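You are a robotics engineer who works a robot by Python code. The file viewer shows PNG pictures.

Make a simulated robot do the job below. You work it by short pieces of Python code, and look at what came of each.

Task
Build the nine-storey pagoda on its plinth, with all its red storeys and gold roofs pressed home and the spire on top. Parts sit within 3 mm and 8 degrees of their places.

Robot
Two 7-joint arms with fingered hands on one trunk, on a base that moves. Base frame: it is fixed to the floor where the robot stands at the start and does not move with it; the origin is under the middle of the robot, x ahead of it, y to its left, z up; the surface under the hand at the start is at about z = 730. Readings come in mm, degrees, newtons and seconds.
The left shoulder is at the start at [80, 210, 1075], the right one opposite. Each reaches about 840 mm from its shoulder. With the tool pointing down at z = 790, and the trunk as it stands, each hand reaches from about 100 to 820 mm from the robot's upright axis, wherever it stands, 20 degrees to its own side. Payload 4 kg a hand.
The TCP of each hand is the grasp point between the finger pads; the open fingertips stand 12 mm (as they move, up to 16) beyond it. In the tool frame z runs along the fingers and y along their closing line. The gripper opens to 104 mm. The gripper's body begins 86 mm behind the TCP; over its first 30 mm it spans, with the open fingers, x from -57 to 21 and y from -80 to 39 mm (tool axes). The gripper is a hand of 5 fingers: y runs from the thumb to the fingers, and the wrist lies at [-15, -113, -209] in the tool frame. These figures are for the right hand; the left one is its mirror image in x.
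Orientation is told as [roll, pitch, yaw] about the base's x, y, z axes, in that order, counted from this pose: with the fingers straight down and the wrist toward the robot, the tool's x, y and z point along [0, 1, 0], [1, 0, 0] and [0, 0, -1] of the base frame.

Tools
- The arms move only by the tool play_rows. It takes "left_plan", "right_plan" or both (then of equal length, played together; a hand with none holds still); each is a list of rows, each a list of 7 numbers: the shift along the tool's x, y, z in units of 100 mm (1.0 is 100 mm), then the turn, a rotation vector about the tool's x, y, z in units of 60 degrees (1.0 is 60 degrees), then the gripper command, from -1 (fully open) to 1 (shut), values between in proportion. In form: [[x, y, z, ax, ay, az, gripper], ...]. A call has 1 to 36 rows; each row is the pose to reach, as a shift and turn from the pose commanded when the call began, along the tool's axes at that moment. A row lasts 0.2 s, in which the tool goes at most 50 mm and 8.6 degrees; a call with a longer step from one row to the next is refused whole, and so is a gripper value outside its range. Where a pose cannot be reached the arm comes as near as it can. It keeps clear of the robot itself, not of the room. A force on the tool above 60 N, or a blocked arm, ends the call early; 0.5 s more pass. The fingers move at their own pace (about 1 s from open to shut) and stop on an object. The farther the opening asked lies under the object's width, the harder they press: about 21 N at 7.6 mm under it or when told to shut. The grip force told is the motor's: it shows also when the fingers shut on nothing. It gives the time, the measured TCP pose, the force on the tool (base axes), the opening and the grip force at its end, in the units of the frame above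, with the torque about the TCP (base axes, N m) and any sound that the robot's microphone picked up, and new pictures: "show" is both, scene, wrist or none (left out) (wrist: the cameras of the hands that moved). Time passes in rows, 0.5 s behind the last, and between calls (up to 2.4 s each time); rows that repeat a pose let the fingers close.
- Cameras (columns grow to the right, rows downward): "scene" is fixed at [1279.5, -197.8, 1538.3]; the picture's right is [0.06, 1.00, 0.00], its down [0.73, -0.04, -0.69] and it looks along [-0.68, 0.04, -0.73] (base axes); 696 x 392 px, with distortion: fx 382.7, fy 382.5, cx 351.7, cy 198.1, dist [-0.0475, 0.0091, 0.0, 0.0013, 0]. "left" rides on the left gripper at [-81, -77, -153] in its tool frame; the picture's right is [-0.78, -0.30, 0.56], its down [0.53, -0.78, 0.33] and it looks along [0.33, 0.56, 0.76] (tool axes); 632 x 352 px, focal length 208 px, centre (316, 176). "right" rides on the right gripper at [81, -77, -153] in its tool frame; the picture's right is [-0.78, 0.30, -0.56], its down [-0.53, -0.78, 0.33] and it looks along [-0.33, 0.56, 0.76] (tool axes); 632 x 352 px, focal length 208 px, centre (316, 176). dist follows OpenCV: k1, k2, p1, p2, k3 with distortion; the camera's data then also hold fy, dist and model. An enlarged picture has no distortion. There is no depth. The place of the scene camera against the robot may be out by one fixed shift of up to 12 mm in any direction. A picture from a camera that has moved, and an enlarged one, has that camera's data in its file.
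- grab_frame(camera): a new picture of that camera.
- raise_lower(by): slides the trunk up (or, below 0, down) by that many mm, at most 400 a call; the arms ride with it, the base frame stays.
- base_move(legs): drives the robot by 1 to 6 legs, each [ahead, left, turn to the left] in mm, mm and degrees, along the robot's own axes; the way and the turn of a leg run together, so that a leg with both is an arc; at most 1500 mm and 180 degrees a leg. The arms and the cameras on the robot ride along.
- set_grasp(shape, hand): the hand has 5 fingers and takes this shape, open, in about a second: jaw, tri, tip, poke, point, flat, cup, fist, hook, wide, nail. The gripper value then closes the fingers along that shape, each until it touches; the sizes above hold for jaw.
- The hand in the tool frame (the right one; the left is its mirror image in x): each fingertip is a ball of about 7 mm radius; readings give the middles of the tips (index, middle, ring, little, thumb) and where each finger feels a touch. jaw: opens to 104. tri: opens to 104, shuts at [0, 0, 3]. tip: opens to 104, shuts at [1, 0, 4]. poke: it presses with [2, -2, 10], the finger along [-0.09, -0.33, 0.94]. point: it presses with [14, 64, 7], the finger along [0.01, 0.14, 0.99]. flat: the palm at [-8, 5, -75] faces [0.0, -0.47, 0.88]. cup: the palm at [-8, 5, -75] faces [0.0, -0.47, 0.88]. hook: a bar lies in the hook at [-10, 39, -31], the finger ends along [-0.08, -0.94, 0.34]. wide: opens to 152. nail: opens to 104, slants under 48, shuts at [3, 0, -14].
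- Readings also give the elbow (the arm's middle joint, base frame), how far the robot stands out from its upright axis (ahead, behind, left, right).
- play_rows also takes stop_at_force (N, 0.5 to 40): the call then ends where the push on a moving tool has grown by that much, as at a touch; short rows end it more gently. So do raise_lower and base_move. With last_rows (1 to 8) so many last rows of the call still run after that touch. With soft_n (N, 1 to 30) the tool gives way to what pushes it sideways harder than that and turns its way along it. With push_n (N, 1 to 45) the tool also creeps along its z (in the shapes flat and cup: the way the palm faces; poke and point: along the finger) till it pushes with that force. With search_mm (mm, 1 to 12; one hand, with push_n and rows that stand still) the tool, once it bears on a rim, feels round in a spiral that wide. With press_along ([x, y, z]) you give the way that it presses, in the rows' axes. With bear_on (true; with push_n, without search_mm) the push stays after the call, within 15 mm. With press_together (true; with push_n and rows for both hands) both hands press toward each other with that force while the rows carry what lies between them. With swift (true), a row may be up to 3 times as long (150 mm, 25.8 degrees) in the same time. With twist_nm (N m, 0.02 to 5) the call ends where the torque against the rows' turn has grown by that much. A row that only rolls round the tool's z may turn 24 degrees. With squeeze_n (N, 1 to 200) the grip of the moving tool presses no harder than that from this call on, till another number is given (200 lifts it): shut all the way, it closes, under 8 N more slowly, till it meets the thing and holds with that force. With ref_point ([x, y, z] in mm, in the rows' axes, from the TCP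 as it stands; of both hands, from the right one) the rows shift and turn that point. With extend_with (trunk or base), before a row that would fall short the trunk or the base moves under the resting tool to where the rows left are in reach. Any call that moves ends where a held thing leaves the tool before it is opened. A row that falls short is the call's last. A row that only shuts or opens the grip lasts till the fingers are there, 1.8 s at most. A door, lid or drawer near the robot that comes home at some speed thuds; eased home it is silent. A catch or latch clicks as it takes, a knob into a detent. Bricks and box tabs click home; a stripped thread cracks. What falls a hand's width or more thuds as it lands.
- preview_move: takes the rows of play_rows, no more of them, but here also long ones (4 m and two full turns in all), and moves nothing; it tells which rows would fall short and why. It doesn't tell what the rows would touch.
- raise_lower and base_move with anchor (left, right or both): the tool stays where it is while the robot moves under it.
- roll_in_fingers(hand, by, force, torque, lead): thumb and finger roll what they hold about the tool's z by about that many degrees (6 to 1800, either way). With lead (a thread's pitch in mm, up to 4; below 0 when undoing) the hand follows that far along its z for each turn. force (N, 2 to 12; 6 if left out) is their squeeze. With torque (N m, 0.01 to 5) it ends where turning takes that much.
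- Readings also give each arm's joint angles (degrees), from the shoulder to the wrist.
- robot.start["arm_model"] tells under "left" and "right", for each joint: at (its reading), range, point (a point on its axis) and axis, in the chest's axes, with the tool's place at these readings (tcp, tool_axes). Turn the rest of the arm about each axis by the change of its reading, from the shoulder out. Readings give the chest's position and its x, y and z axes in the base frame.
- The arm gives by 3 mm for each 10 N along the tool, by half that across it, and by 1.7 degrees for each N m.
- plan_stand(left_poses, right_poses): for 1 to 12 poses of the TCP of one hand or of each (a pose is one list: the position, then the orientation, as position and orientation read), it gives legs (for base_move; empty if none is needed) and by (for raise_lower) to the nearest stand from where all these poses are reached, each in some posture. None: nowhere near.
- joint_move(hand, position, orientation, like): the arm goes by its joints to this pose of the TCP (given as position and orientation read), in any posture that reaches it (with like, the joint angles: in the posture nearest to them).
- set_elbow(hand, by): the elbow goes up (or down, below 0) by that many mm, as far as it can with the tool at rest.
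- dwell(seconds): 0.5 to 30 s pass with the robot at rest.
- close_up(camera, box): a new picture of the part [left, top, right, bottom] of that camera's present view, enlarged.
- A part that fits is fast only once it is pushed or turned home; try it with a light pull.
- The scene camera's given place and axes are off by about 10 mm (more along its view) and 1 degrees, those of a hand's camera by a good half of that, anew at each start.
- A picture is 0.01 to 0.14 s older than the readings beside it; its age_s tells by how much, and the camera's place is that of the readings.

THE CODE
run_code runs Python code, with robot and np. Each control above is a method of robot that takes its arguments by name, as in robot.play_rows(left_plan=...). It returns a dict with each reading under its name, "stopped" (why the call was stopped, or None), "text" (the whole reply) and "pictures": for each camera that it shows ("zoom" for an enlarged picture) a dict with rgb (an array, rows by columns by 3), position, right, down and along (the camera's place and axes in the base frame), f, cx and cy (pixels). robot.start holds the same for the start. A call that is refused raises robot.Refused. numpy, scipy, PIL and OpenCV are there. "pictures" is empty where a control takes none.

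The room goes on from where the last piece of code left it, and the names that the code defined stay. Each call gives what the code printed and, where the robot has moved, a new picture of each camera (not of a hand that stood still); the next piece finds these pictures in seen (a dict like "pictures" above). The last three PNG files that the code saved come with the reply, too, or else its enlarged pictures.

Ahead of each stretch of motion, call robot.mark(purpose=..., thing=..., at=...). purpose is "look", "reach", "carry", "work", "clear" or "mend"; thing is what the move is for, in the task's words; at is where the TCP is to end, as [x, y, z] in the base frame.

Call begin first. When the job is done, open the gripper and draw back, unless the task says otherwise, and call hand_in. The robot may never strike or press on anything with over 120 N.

Request:
begin()

```text
The code runs in /workdir/runs/start0.
time: 0.0
left_position: [587.2, -11.0, 1064.1]
left_orientation: [0.1, 0.1, -0.1]
left_wrist_force: [0.4, -0.4, 0.5]
left_torque: [0.01, -0.02, 0.0]
left_grip_width: 103.7
left_gripper_force: 0.0
left_shape: jaw
left_fingertips: [[-5.6, 57.5, 3.0], [11.1, 58.7, 4.0], [27.7, 59.8, 0.5], [42.6, 56.6, -19.1], [-0.2, -58.6, 1.8]]
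left_joint angles: [-24.8, 81.8, -4.8, 65.4, -12.0, -113.0, 18.8]
left_elbow: [346.6, 87.8, 1015.8]
right_position: [443.9, -391.6, 1040.4]
right_orientation: [0.1, 0.0, 0.0]
right_wrist_force: [-1.1, 0.2, 0.0]
right_torque: [0.05, 0.01, 0.01]
right_grip_width: 103.6
right_gripper_force: 0.0
right_shape: jaw
right_fingertips: [[6.0, 57.8, 2.9], [-10.9, 59.6, 3.5], [-28.5, 58.8, -0.4], [-43.9, 56.9, -19.4], [0.6, -59.0, 2.2]]
right_joint angles: [62.8, 76.1, -28.6, 98.5, 63.7, -115.4, 10.1]
right_elbow: [205.0, -468.2, 984.6]
trunk travel left (down, up): [-450.0, 390.0]
robot x, y, heading: [-2.2, 1.7, -0.3]
stands out: [663.0, 270.0, 294.0, 539.0]
chest position: [3.1, -1.5, 1074.3]
chest axes: [[1.0, 0.0, -0.0028], [0.0, 1.0, 0.0016], [0.0028, -0.0016, 1.0]]
at 0 s; pictures: scene, right, left
```

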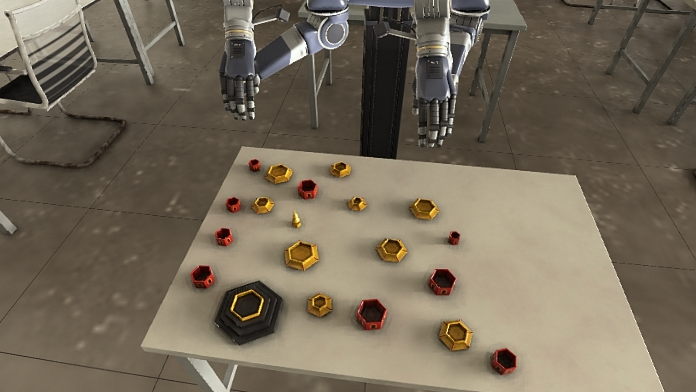

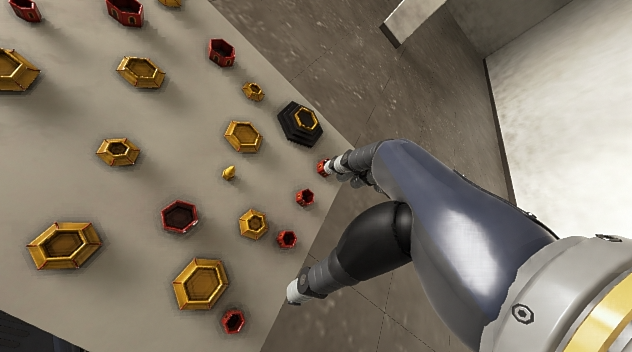

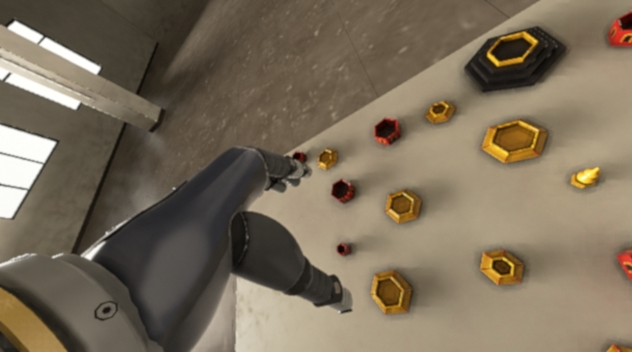

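```python
import numpy as np, cv2, pickle
from PIL import Image
print(robot.start.keys())
for k,v in robot.start['pictures'].items():
    print(k,{a:(b if a!='rgb' else b.shape) for a,b in v.items()})
print(robot.start['arm_model'])
Z={}
for nm,box in dict(a=[180,230,340,350],b=[200,140,360,260],c=[330,240,530,380]).items():
    r=robot.close_up(camera='scene',box=box)
    Z[nm]=r['pictures']['zoom']
    print({a:(b if a!='rgb' else b.shape) for a,b in Z[nm].items()})
```

```text
dict_keys(['stopped', 'text', 'time', 'left_position', 'left_orientation', 'left_wrist_force', 'left_torque', 'left_grip_width', 'left_gripper_force', 'left_shape', 'left_fingertips', 'left_joint angles', 'left_elbow', 'right_position', 'right_orientation', 'right_wrist_force', 'right_torque', 'right_grip_width', 'right_gripper_force', 'right_shape', 'right_fingertips', 'right_joint angles', 'right_elbow', 'trunk travel left (down, up)', 'robot x, y, heading', 'stands out', 'chest position', 'chest axes', 'pictures', 'arm_model'])
scene {'position': array([1279.5, -197.8, 1538.3]), 'right': array([0.0585, 0.9983, 0.    ]), 'down': array([ 0.7269, -0.0426, -0.6854]), 'along': array([-0.6842,  0.0401, -0.7281]), 'f': 382.7, 'cx': 351.7, 'cy': 198.1, 'fy': 382.5, 'dist': array([-0.0475,  0.0091,  0.    ,  0.0013,  0.    ]), 'model': 'radial', 'age_s': 0.082, 'rgb': (392, 696, 3)}
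right {'position': array([ 366.9, -310.9, 1195.3]), 'right': array([ 0.2974, -0.7771,  0.5546]), 'down': array([-0.7768, -0.5347, -0.3326]), 'along': array([ 0.555 , -0.3319, -0.7628]), 'f': 208.4, 'cx': 316.0, 'cy': 176.0, 'age_s': 0.023, 'rgb': (352, 632, 3)}
left {'position': array([ 510.6,  -91.8, 1215.8]), 'right': array([-0.2952, -0.7764, -0.5569]), 'down': array([-0.7782,  0.5336, -0.3313]), 'along': array([ 0.5544,  0.3355, -0.7617]), 'f': 208.4, 'cx': 316.0, 'cy': 176.0, 'age_s': 0.046, 'rgb': (352, 632, 3)}
{'left': {'at': [-24.76, 81.81, -4.8, 65.39, -12.04, -113.0, 18.77], 'range': [[-107.0, 107.0], [-66.0, 124.0], [-147.0, 147.0], [2.0, 147.0], [-164.0, 164.0], [-115.0, 115.0], [-172.0, 172.0]], 'point': [[76.8, 211.8, 70.0], [77.0, 211.7, 0.0], [157.9, 174.3, -12.5], [344.9, 89.9, -61.5], [373.2, 68.1, 29.8], [466.5, 8.0, 201.0], [508.9, 7.9, 145.3]], 'axis': [[-0.0028, 0.0016, 1.0], [-0.4189, -0.908, 0.0003], [-0.8992, 0.4148, 0.1392], [-0.428, -0.9, -0.0826], [-0.4572, 0.2944, -0.8392], [-0.256, -0.9472, -0.1929], [-0.6054, 0.0016, 0.7959]], 'slides': [False, False, False, False, False, False, False], 'tcp': [580.9, -7.4, -7.7], 'tool_axes': [[-0.0001, 1.0, -0.0021], [1.0, 0.0001, 0.0045], [0.0045, -0.0021, -1.0]]}, 'right': {'at': [62.8, 76.06, -28.56, 98.5, 63.68, -115.41, 10.08], 'range': [[-107.0, 107.0], [-66.0, 124.0], [-147.0, 147.0], [2.0, 147.0], [-164.0, 164.0], [-115.0, 115.0], [-172.0, 172.0]], 'point': [[76.8, -208.2, 70.6], [77.0, -208.3, 0.6], [117.0, -286.0, -20.8], [199.9, -468.0, -87.9], [232.6, -435.8, -1.3], [324.0, -403.3, 178.2], [366.4, -403.4, 122.5]], 'axis': [[0.0028, -0.0016, -1.0], [-0.8894, -0.4571, -0.0018], [0.4443, -0.8636, -0.2383], [-0.7299, -0.5031, 0.4627], [0.4481, 0.159, 0.8797], [0.1391, -0.9845, 0.1071], [0.6054, -0.001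, -0.7959]], 'slides': [False, False, False, False, False, False, False], 'tcp': [438.4, -388.6, -30.5], 'tool_axes': [[0.0001, 1.0, -0.0012], [1.0, -0.0001, 0.0045], [0.0045, -0.0012, -1.0]]}}
{'position': array([1279.5, -197.8, 1538.3]), 'right': array([0.0585, 0.9983, 0.    ]), 'down': array([ 0.7269, -0.0426, -0.6854]), 'along': array([-0.6842,  0.0401, -0.7281]), 'f': 1214.6, 'cx': 644.1, 'cy': -101.5, 'age_s': 0.082, 'rgb': (390, 696, 3)}
{'position': array([1279.5, -197.8, 1538.3]), 'right': array([0.0585, 0.9983, 0.    ]), 'down': array([ 0.7269, -0.0426, -0.6854]), 'along': array([-0.6842,  0.0401, -0.7281]), 'f': 1229.2, 'cx': 580.6, 'cy': 188.4, 'age_s': 0.082, 'rgb': (390, 696, 3)}
{'position': array([1279.5, -197.8, 1538.3]), 'right': array([0.0585, 0.9983, 0.    ]), 'down': array([ 0.7269, -0.0426, -0.6854]), 'along': array([-0.6842,  0.0401, -0.7281]), 'f': 1039.0, 'cx': 131.5, 'cy': -114.1, 'age_s': 0.082, 'rgb': (390, 696, 3)}
at 0 s; pictures: 002_zoom.png, 003_zoom.png, 004_zoom.png
```

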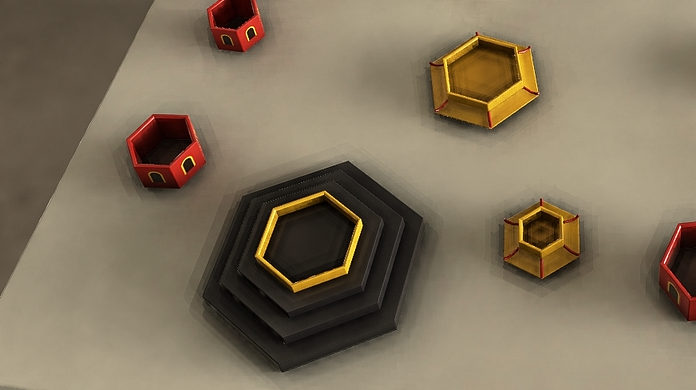

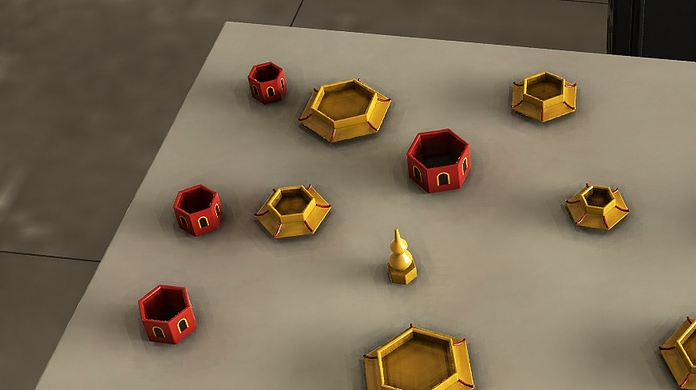

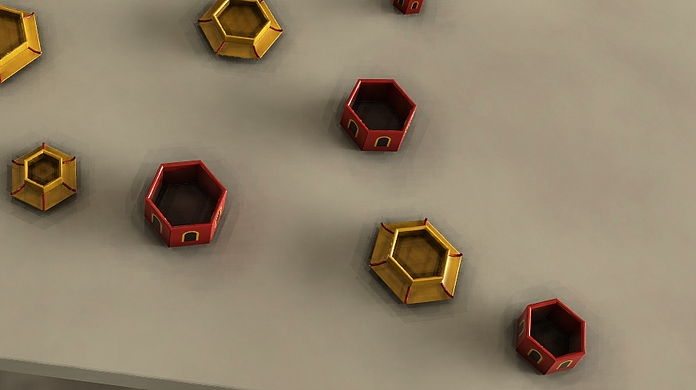

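```python
import os
parts_px=dict(s_a=(254,165),s_b=(308,189),s_c=(233,204),s_d=(224,237),s_e=(203,276),s_f=(372,313),s_g=(442,281),s_h=(454,238),s_i=(504,361),
 r_a=(279,173),r_b=(341,169),r_c=(262,205),r_d=(357,203),r_e=(424,208),r_f=(302,255),r_g=(391,250),r_h=(319,304),r_i=(456,335),spire=(296,218),plinth=(249,312))
ZS={}
for k,(u,v) in parts_px.items():
    w,h=(116,65) if k!='plinth' else (140,79)
    l=int(np.clip(u-w/2,0,696-w)); t=int(np.clip(v-h/2,0,392-h))
    r=robot.close_up(camera='scene',box=[l,t,l+w,t+h])
    ZS[k]=r['pictures']['zoom']
print({k:(v['f'],v['rgb'].shape) for k,v in ZS.items()})
def mosaic(ims,n):
    h=max(i.shape[0] for i in ims); w=max(i.shape[1] for i in ims)
    R=(len(ims)+n-1)//n
    M=np.zeros((R*h,n*w,3),np.uint8)
    for j,i in enumerate(ims):
        M[(j//n)*h:(j//n)*h+i.shape[0],(j%n)*w:(j%n)*w+i.shape[1]]=i
    return M
def save(n,a): Image.fromarray(np.ascontiguousarray(a)).save(n)
def lab(im,t):
    im=np.ascontiguousarray(im).copy(); cv2.putText(im,t,(5,20),cv2.FONT_HERSHEY_SIMPLEX,0.7,(255,255,255),2); return im
save('st.png',mosaic([lab(ZS[k]['rgb'][:,150:546],k) for k in ZS if k[:2]=='s_'],3))
save('rf.png',mosaic([lab(ZS[k]['rgb'][:,150:546],k) for k in ZS if k[:2]=='r_'],3))
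save('ot.png',mosaic([ZS['spire']['rgb'],ZS['plinth']['rgb']],2))
```

```text
{'s_a': (2265.2, (390, 696, 3)), 's_b': (2282.5, (390, 696, 3)), 's_c': (2255.4, (390, 696, 3)), 's_d': (2247.2, (390, 696, 3)), 's_e': (2226.2, (390, 696, 3)), 's_f': (2255.9, (390, 696, 3)), 's_g': (2252.9, (390, 696, 3)), 's_h': (2270.6, (390, 696, 3)), 's_i': (2171.4, (390, 696, 3)), 'r_a': (2276.5, (390, 696, 3)), 'r_b': (2285.5, (390, 696, 3)), 'r_c': (2270.1, (390, 696, 3)), 'r_d': (2288.5, (390, 696, 3)), 'r_e': (2279.5, (390, 696, 3)), 'r_f': (2270.6, (390, 696, 3)), 'r_g': (2279.5, (390, 696, 3)), 'r_h': (2250.0, (390, 696, 3)), 'r_i': (2215.6, (390, 696, 3)), 'spire': (2279.5, (390, 696, 3)), 'plinth': (1827.0, (390, 696, 3))}
at 0 s; pictures: st.png, rf.png, ot.png
```

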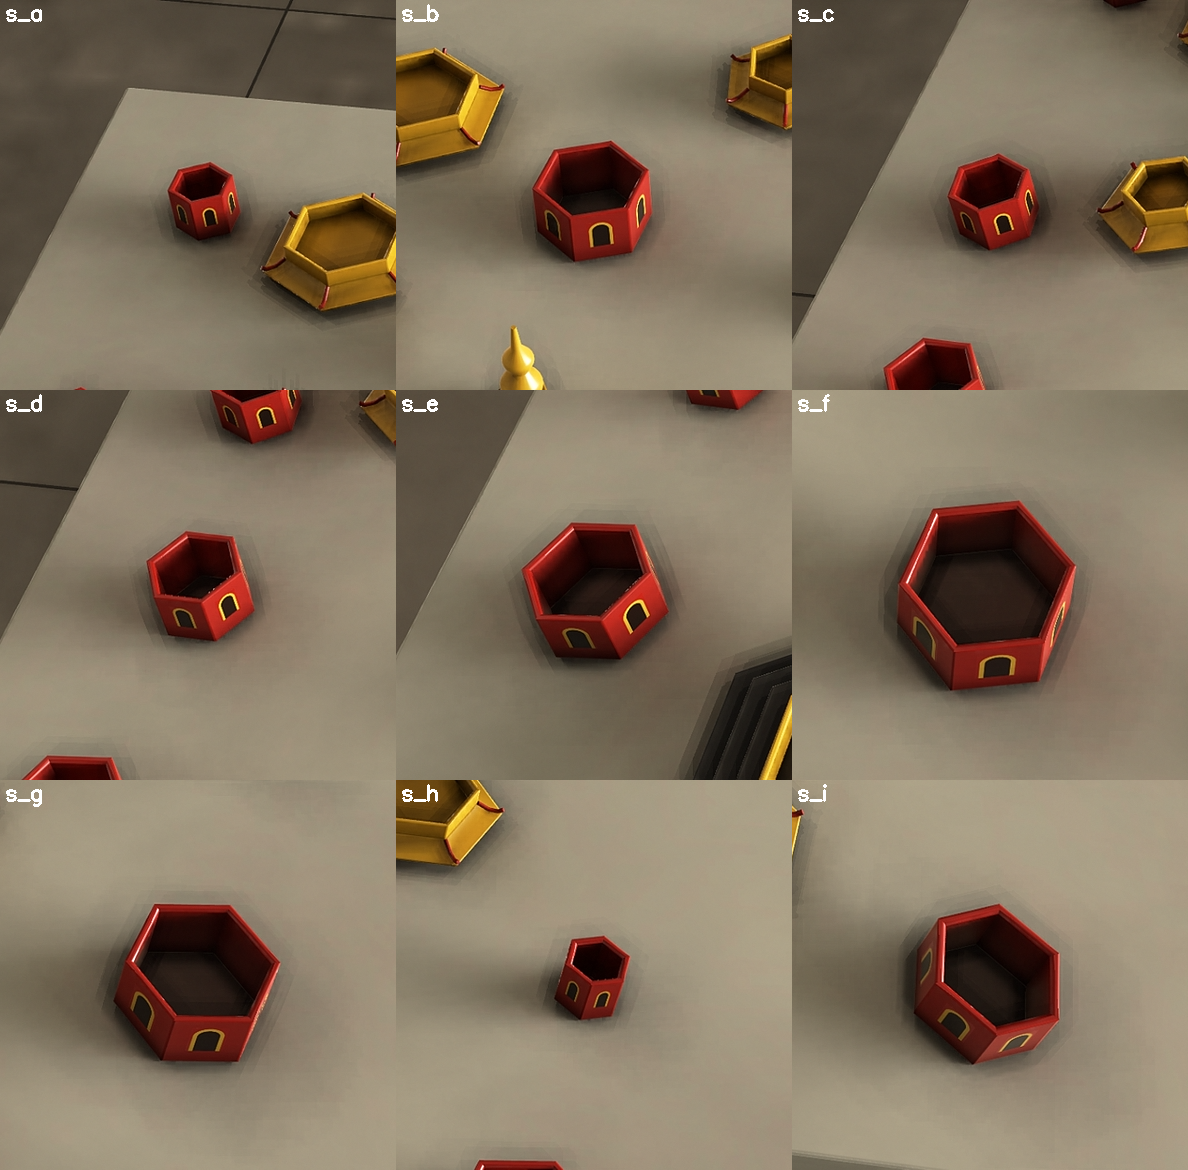

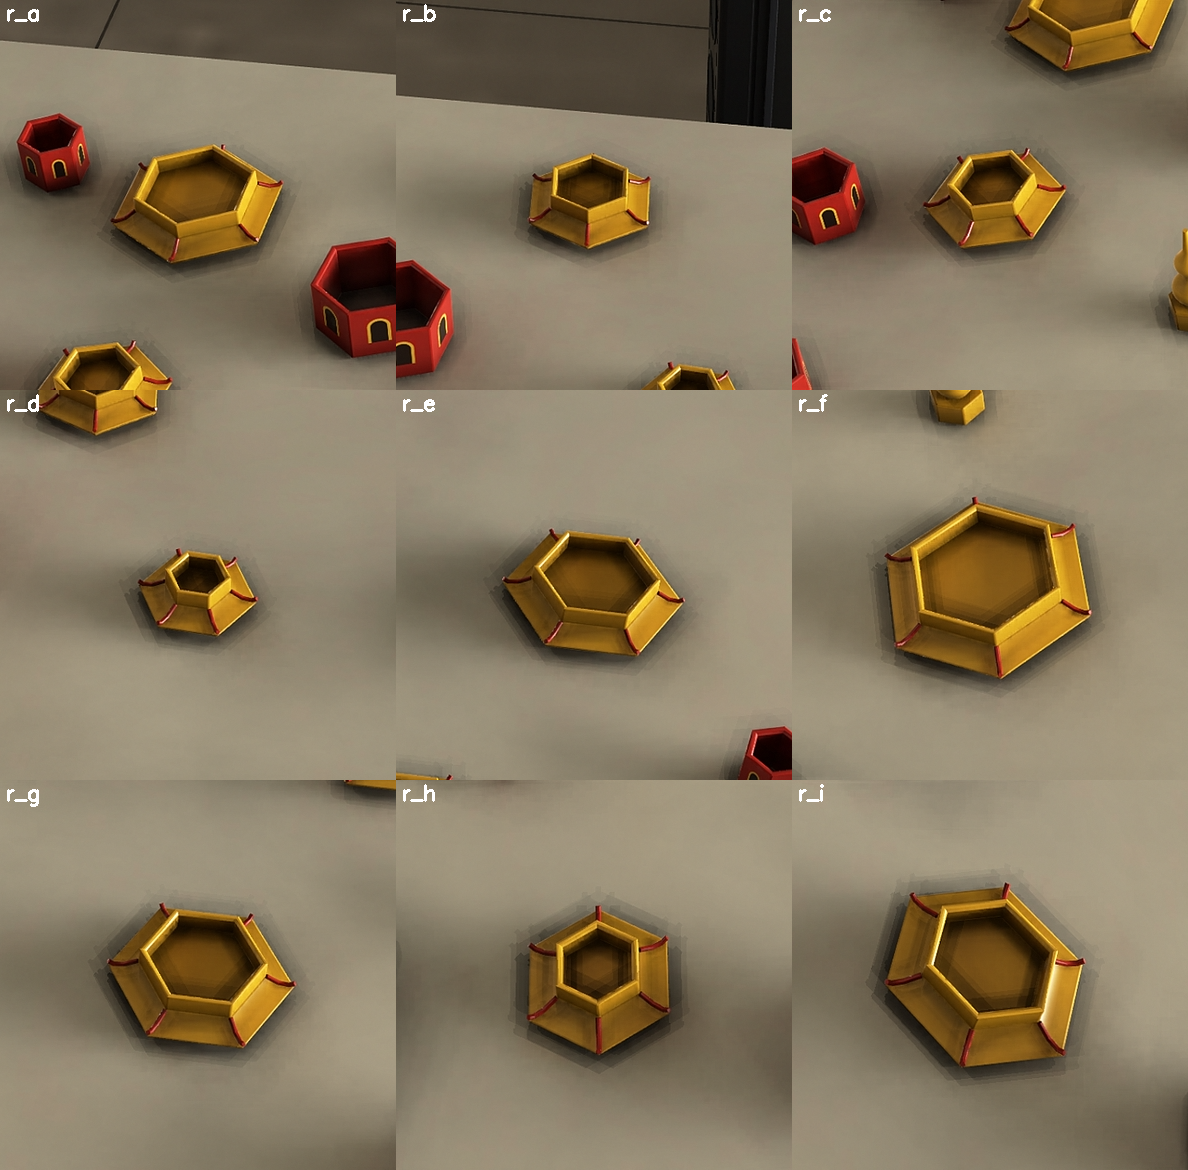

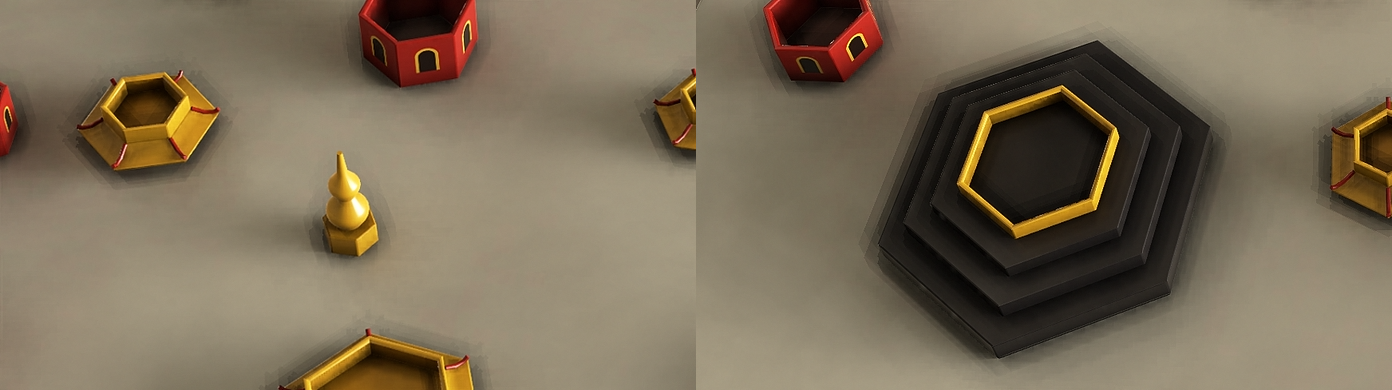

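```python
def project(P,cam):
    P=np.asarray(P,float); d=P-cam['position']
    x=d@cam['right']; y=d@cam['down']; z=d@cam['along']
    x=x/z;y=y/z
    if 'dist' in cam and cam.get('dist') is not None:
        k1,k2,p1,p2,k3=cam['dist']; r2=x*x+y*y
        rad=1+k1*r2+k2*r2**2+k3*r2**3
        x,y=x*rad+2*p1*x*y+p2*(r2+2*x*x), y*rad+p1*(r2+2*y*y)+2*p2*x*y
    return np.stack([cam['cx']+cam['f']*x, cam['cy']+cam.get('fy',cam['f'])*y],-1)
def ray(uv,cam):
    x=(uv[0]-cam['cx'])/cam['f']; y=(uv[1]-cam['cy'])/cam.get('fy',cam['f'])
    if 'dist' in cam:
        p=cv2.undistortPoints(np.array([[[x,y]]],float),np.eye(3),np.array(cam['dist']))[0,0]; x,y=p
    return cam['along']+x*cam['right']+y*cam['down']
def backp(uv,cam,z):
    d=ray(uv,cam); return cam['position']+d*(z-cam['position'][2])/d[2]
S0=robot.start['pictures']
P0={k:backp(v,S0['scene'],745) for k,v in parts_px.items()}
for k,p in P0.items(): print(k,p.round(0),project(p,S0['right']).round(0),project(p,S0['left']).round(0))
ZH={'right':{},'left':{}}
for cam in ZH:
    for k,p in P0.items():
        u,v=project(p,S0[cam])
        if not(0<u<632 and 0<v<352): continue
        w,h=(126,70) if k!='plinth' else (144,80)
        l=int(np.clip(u-w/2,0,632-w)); t=int(np.clip(v-h/2,0,352-h))
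        ZH[cam][k]=robot.close_up(camera=cam,box=[l,t,l+w,t+h])['pictures']['zoom']
    print(cam,[(k,z['rgb'].shape,z['f']) for k,z in ZH[cam].items()])
    save(cam+'_z.png',mosaic([lab(z['rgb'][:,100:532],k) for k,z in ZH[cam].items()],4))
```

```text
s_a [ 375. -450.  745.] [242. 291.] [1056.  266.]
s_b [ 490. -279.  745.] [193. 195.] [619. 229.]
s_c [ 537. -490.  745.] [291. 223.] [806. 109.]
s_d [ 654. -496.  745.] [308. 185.] [683.  58.]
s_e [ 770. -527.  745.] [328. 160.] [622.  13.]
s_f [ 888. -130.  745.] [230.  48.] [384. 117.]
s_g [816.  44. 745.] [144.   5.] [340. 173.]
s_h [692. 103. 745.] [60.  1.] [339. 223.]
s_i [1011.  131.  745.] [165. -45.] [299. 142.]
r_a [ 416. -369.  745.] [215. 252.] [809. 256.]
r_b [ 410. -180.  745.] [ 98. 206.] [591. 319.]
r_c [ 546. -407.  745.] [263. 203.] [696. 146.]
r_d [ 554. -140.  745.] [142. 130.] [479. 231.]
r_e [584.  44. 745.] [38. 50.] [379. 257.]
r_f [ 722. -290.  745.] [253. 122.] [496. 118.]
r_g [720. -66. 745.] [163.  60.] [394. 179.]
r_h [ 859. -247.  745.] [263.  83.] [433.  93.]
r_i [950.  45. 745.] [182. -11.] [324. 140.]
spire [ 599. -310.  745.] [236. 162.] [568. 158.]
plinth [ 870. -404.  745.] [307. 115.] [499.  42.]
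right [('s_a', (352, 632, 3), 1045.5), ('s_b', (352, 632, 3), 1045.5), ('s_c', (352, 632, 3), 1045.5), ('s_d', (352, 632, 3), 1045.5), ('s_e', (352, 632, 3), 1045.5), ('s_f', (352, 632, 3), 1045.5), ('s_g', (352, 632, 3), 1045.5), ('s_h', (352, 632, 3), 1045.5), ('r_a', (352, 632, 3), 1045.5), ('r_b', (352, 632, 3), 1045.5), ('r_c', (352, 632, 3), 1045.5), ('r_d', (352, 632, 3), 1045.5), ('r_e', (352, 632, 3), 1045.5), ('r_f', (352, 632, 3), 1045.5), ('r_g', (352, 632, 3), 1045.5), ('r_h', (352, 632, 3), 1045.5), ('spire', (352, 632, 3), 1045.5), ('plinth', (352, 632, 3), 914.8)]
left [('s_b', (352, 632, 3), 1045.5), ('s_e', (352, 632, 3), 1045.5), ('s_f', (352, 632, 3), 1045.5), ('s_g', (352, 632, 3), 1045.5), ('s_h', (352, 632, 3), 1045.5), ('s_i', (352, 632, 3), 1045.5), ('r_b', (352, 632, 3), 1045.5), ('r_d', (352, 632, 3), 1045.5), ('r_e', (352, 632, 3), 1045.5), ('r_f', (352, 632, 3), 1045.5), ('r_g', (352, 632, 3), 1045.5), ('r_h', (352, 632, 3), 1045.5), ('r_i', (352, 632, 3), 1045.5), ('spire', (352, 632, 3), 1045.5), ('plinth', (352, 632, 3), 914.8)]
at 0 s; pictures: right_z.png, left_z.png
```

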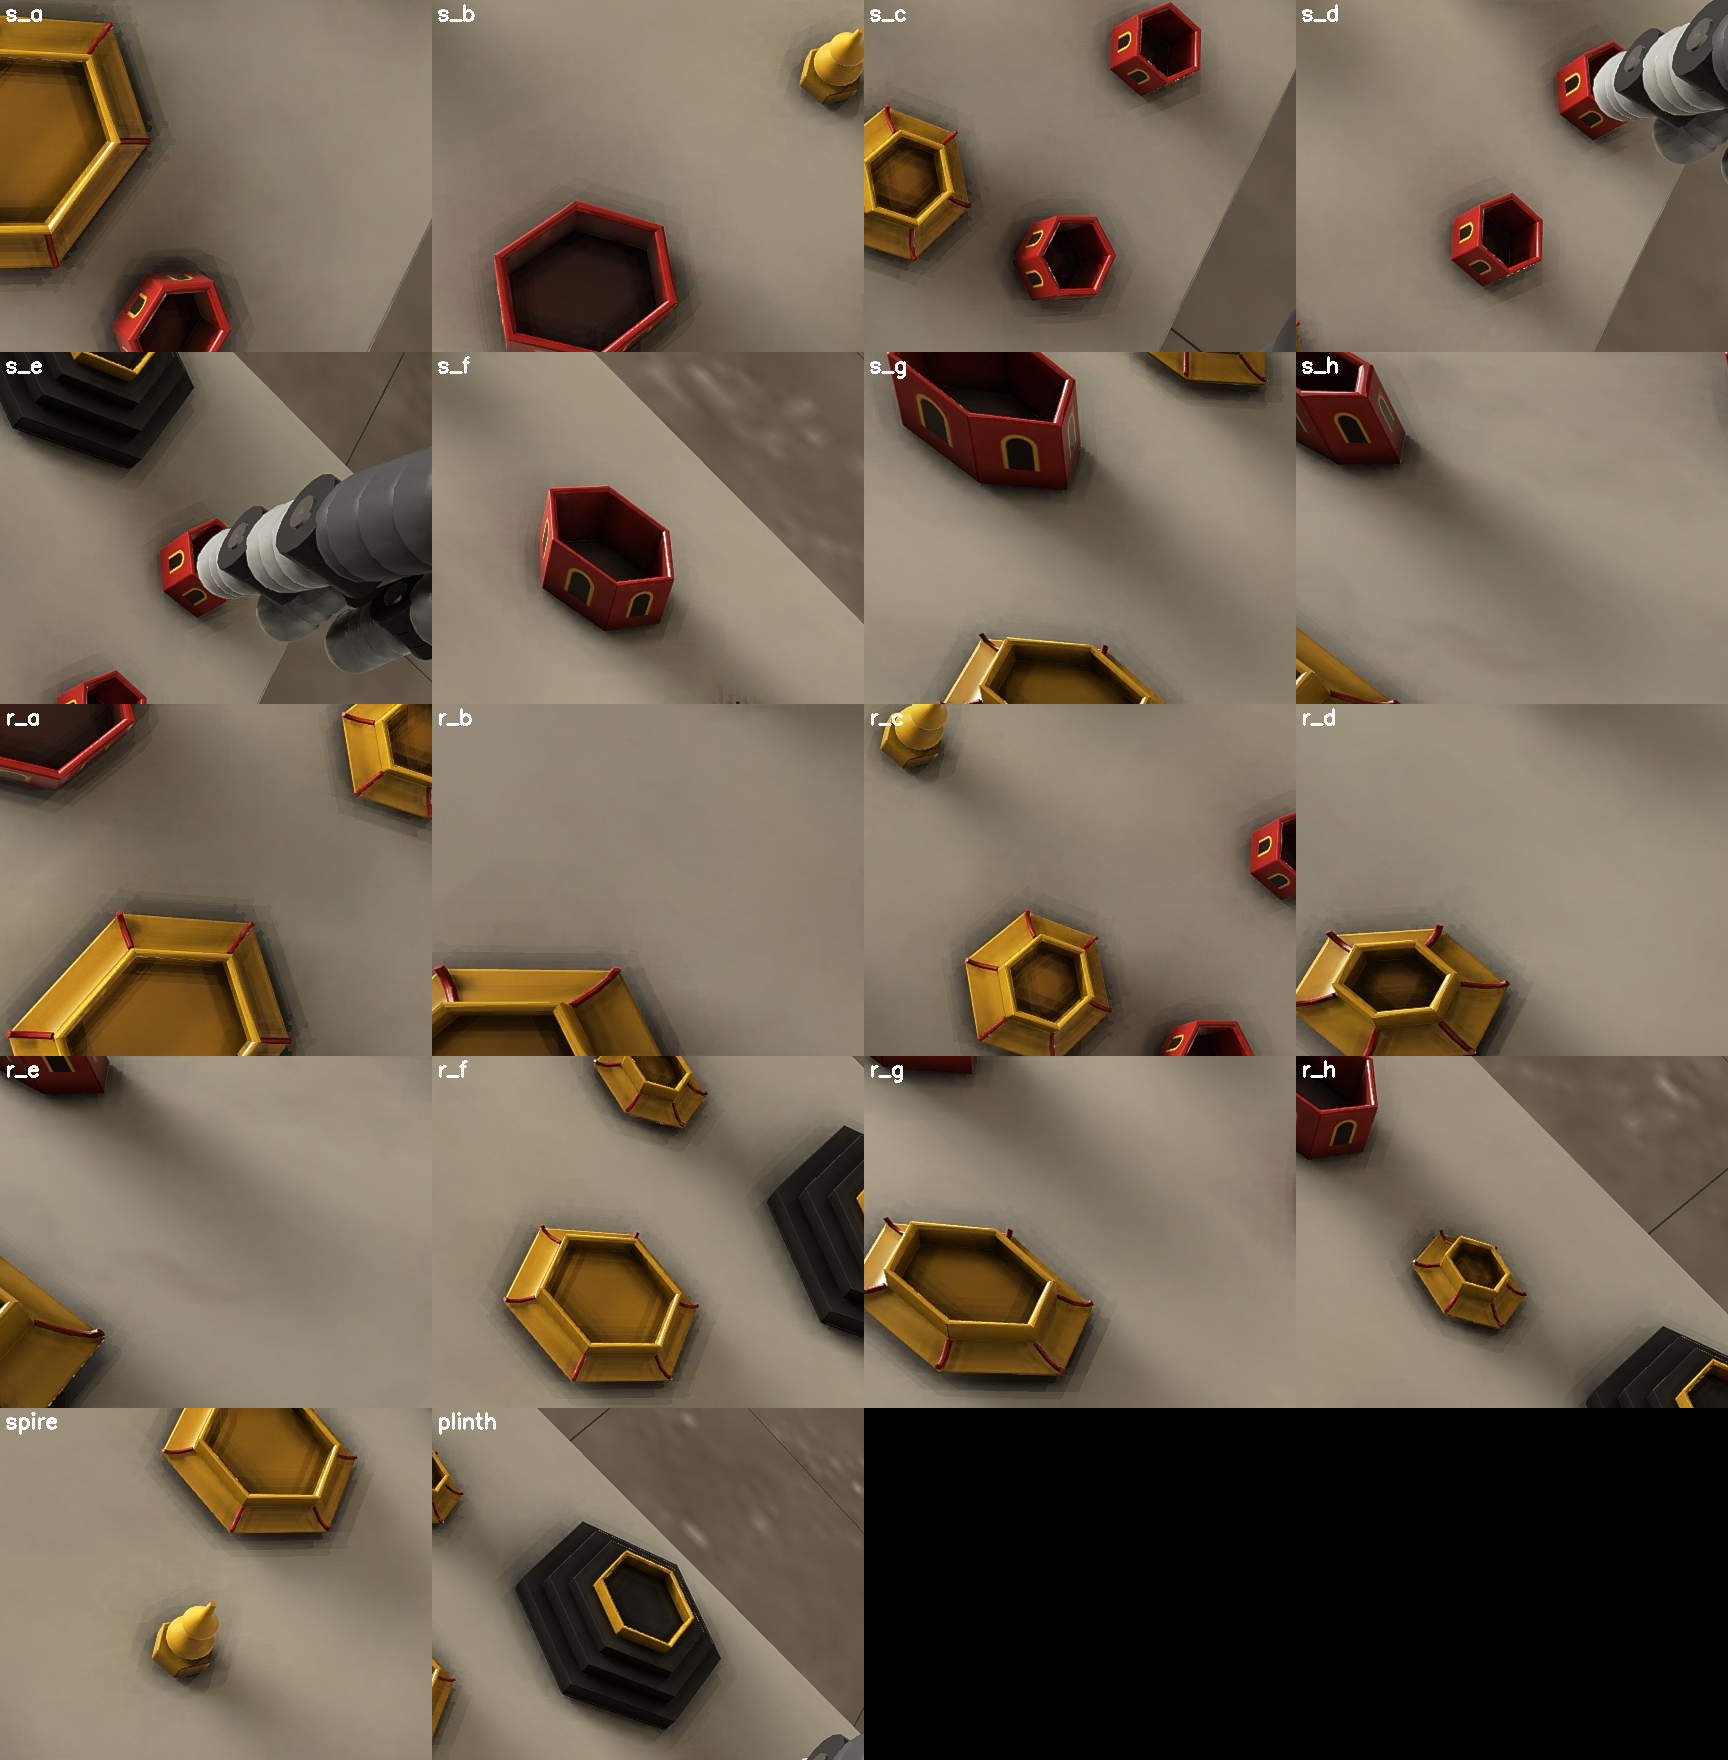

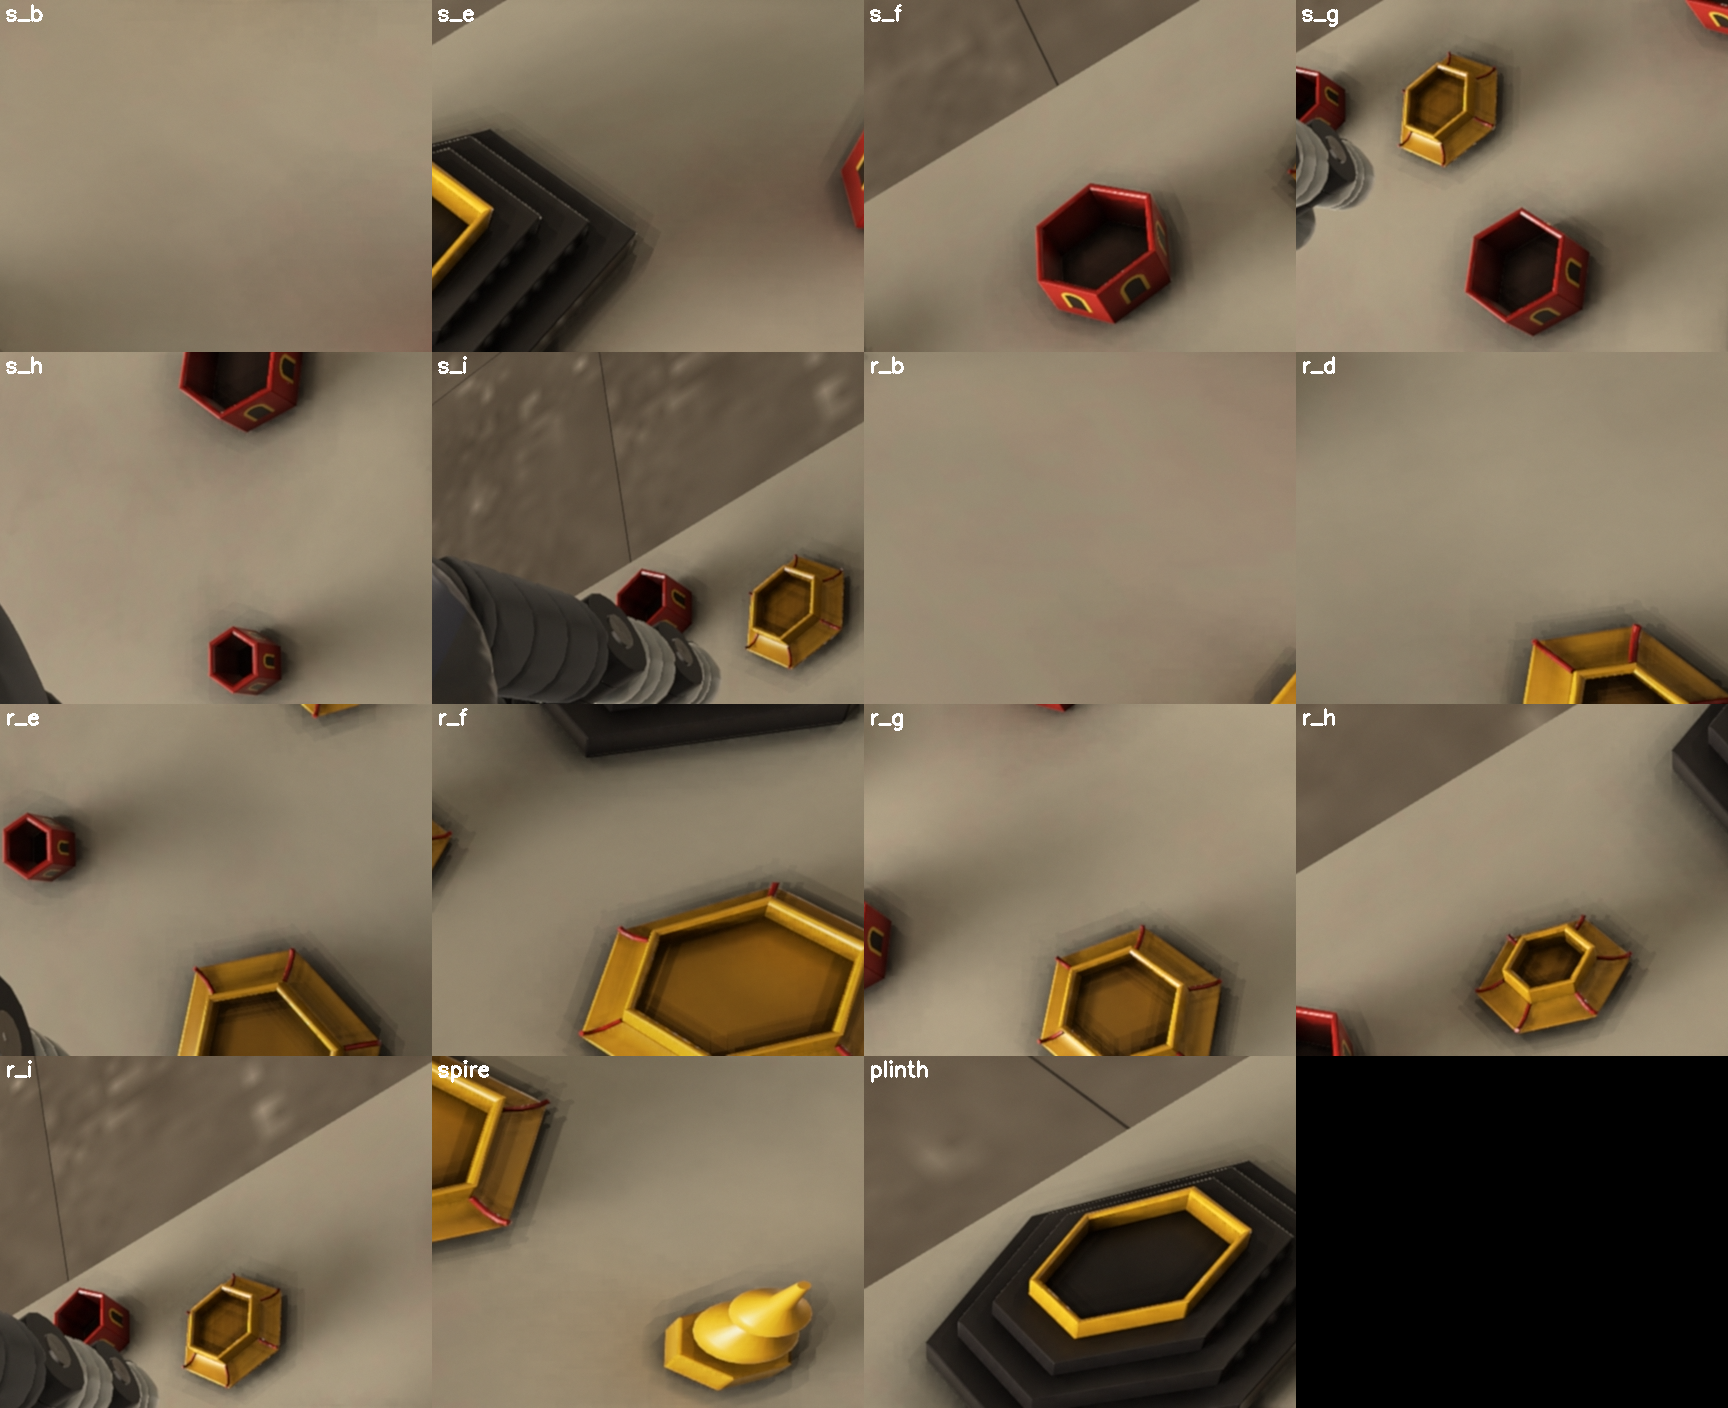

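```python
pr=dict(s_a=(232,321),s_b=(180,216),s_c=(288,239),s_d=(305,197),s_f=(221,52),r_a=(201,284),r_b=(63,245),r_c=(253,223),r_d=(118,151),r_f=(243,136),r_g=(140,72),r_h=(253,91),spire=(229,172),plinth=(301,123))
pl=dict(s_f=(387,130),s_g=(343,190),s_h=(344,248),r_d=(501,267),r_e=(391,292),r_f=(514,140),r_g=(403,206),r_h=(440,111),r_i=(327,158),spire=(585,178),plinth=(514,58))
def tri(obs):
    A=np.zeros((3,3));b=np.zeros(3)
    for uv,c in obs:
        d=ray(uv,c);d/=np.linalg.norm(d);M=np.eye(3)-np.outer(d,d);A+=M;b+=M@c['position']
    X=np.linalg.solve(A,b)
    return X,[np.round(project(X,c)-uv,1) for uv,c in obs]
for k in parts_px:
    o=[(parts_px[k],S0['scene'])]
    if k in pr:o.append((pr[k],S0['right']))
    if k in pl:o.append((pl[k],S0['left']))
    if len(o)>1:
        X,e=tri(o);print(k,X.round(0),e)
    if len(o)==3: 
        X,e=tri(o[1:]);print('    hands only',X.round(0),e)
```

```text
s_a [ 324. -466.  701.] [array([-0.9, -0.2]), array([-1.4, -0.5])]
s_b [ 454. -282.  709.] [array([ 0.3, -0.1]), array([0.5, 0.2])]
s_c [ 509. -505.  717.] [array([-1.5, -0.4]), array([-1.6, -0.7])]
s_d [ 633. -508.  719.] [array([-0.8, -0.2]), array([-0.7, -0.3])]
s_f [ 872. -120.  719.] [array([ 3. , -1.3]), array([0.8, 3.4]), array([-0.7, -2.2])]
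    hands only [ 855. -119.  738.] [array([-1.4,  0.5]), array([-0. , -1.5])]
s_g [789.  64. 700.] [array([ 2.6, -0.6]), array([ 2.1, -1. ])]
s_h [647. 132. 687.] [array([ 2.3, -0.8]), array([ 2.3, -1. ])]
r_a [ 362. -382.  695.] [array([-0.6, -0. ]), array([-1. , -0.3])]
r_b [ 347. -174.  691.] [array([ 1.3, -0.6]), array([4.4, 0.6])]
r_c [ 508. -418.  704.] [array([0.1, 0. ]), array([0.2, 0.1])]
r_d [ 504. -133.  701.] [array([ 1.1, -2.4]), array([1.6, 5.2]), array([-6.7, -5.7])]
    hands only [ 498. -136.  736.] [array([-3.1,  0.6]), array([-0.1, -2.7])]
r_e [518.  71. 671.] [array([ 1.4, -0.3]), array([ 1.8, -0.7])]
r_f [ 689. -293.  705.] [array([ 0.6, -1.7]), array([0.5, 3.2]), array([-5.5, -2.1])]
    hands only [ 673. -287.  735.] [array([-1.3,  0.5]), array([ 0.1, -1.9])]
r_g [679. -48. 699.] [array([ 3.2, -2.7]), array([2.7, 6.2]), array([-2.2, -3.8])]
    hands only [661. -54. 735.] [array([-2.5,  0.3]), array([ 0.1, -2. ])]
r_h [ 837. -243.  709.] [array([ 2.7, -1.1]), array([0.7, 3.1]), array([-1.5, -2.5])]
    hands only [ 820. -238.  730.] [array([-1.4,  0.6]), array([ 0.1, -1.8])]
r_i [926.  71. 691.] [array([ 3.6, -0.7]), array([ 2.3, -1.1])]
spire [ 574. -312.  721.] [array([ 0.5, -1.2]), array([-0.6,  2.8]), array([-5.6, -3.8])]
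    hands only [ 567. -307.  741.] [array([-2.2,  0.9]), array([ 0.2, -3.2])]
plinth [ 849. -411.  712.] [array([ 1. , -1.8]), array([0.4, 3.2]), array([-5.5, -1.6])]
    hands only [ 820. -396.  745.] [array([-1.3,  0.6]), array([ 0.3, -2.4])]
at 0 s; pictures: none, as the robot has not moved
```

```python
pr.update(s_g=(125,8),s_h=(25,8),r_e=(12,68),s_e=(324,168))
pl.update(s_i=(299,157))
def zoom(cam,u,v,w=106,h=59):
    W,H=(696,392) if cam=='scene' else (632,352)
    if cam=='scene' and w==106: w,h=116,65
    l=int(np.clip(u-w/2,0,W-w)); t=int(np.clip(v-h/2,0,H-h))
    return robot.close_up(camera=cam,box=[l,t,l+w,t+h])['pictures']['zoom']
ZH={'right':{},'left':{}}
for cam,pp in (('right',pr),('left',pl)):
    for k,(u,v) in pp.items():
        big=k in('plinth',) or (cam=='right' and k in('r_a','r_b'))
        ZH[cam][k]=zoom(cam,u,v,*((126,70) if big else (106,59)))
up=lambda im,s: cv2.resize(im,None,fx=s,fy=s,interpolation=cv2.INTER_CUBIC)
save('a.png',mosaic([up(ZH['right'][k]['rgb'],1.5) for k in ['r_a','r_b','r_g','r_e','s_b','s_g']],2))
save('b.png',mosaic([up(ZS[k]['rgb'][90:300,220:480],3) for k in ['r_f','r_b','s_f','spire']],2))
```

```text
at 0 s; pictures: a.png, b.png
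```

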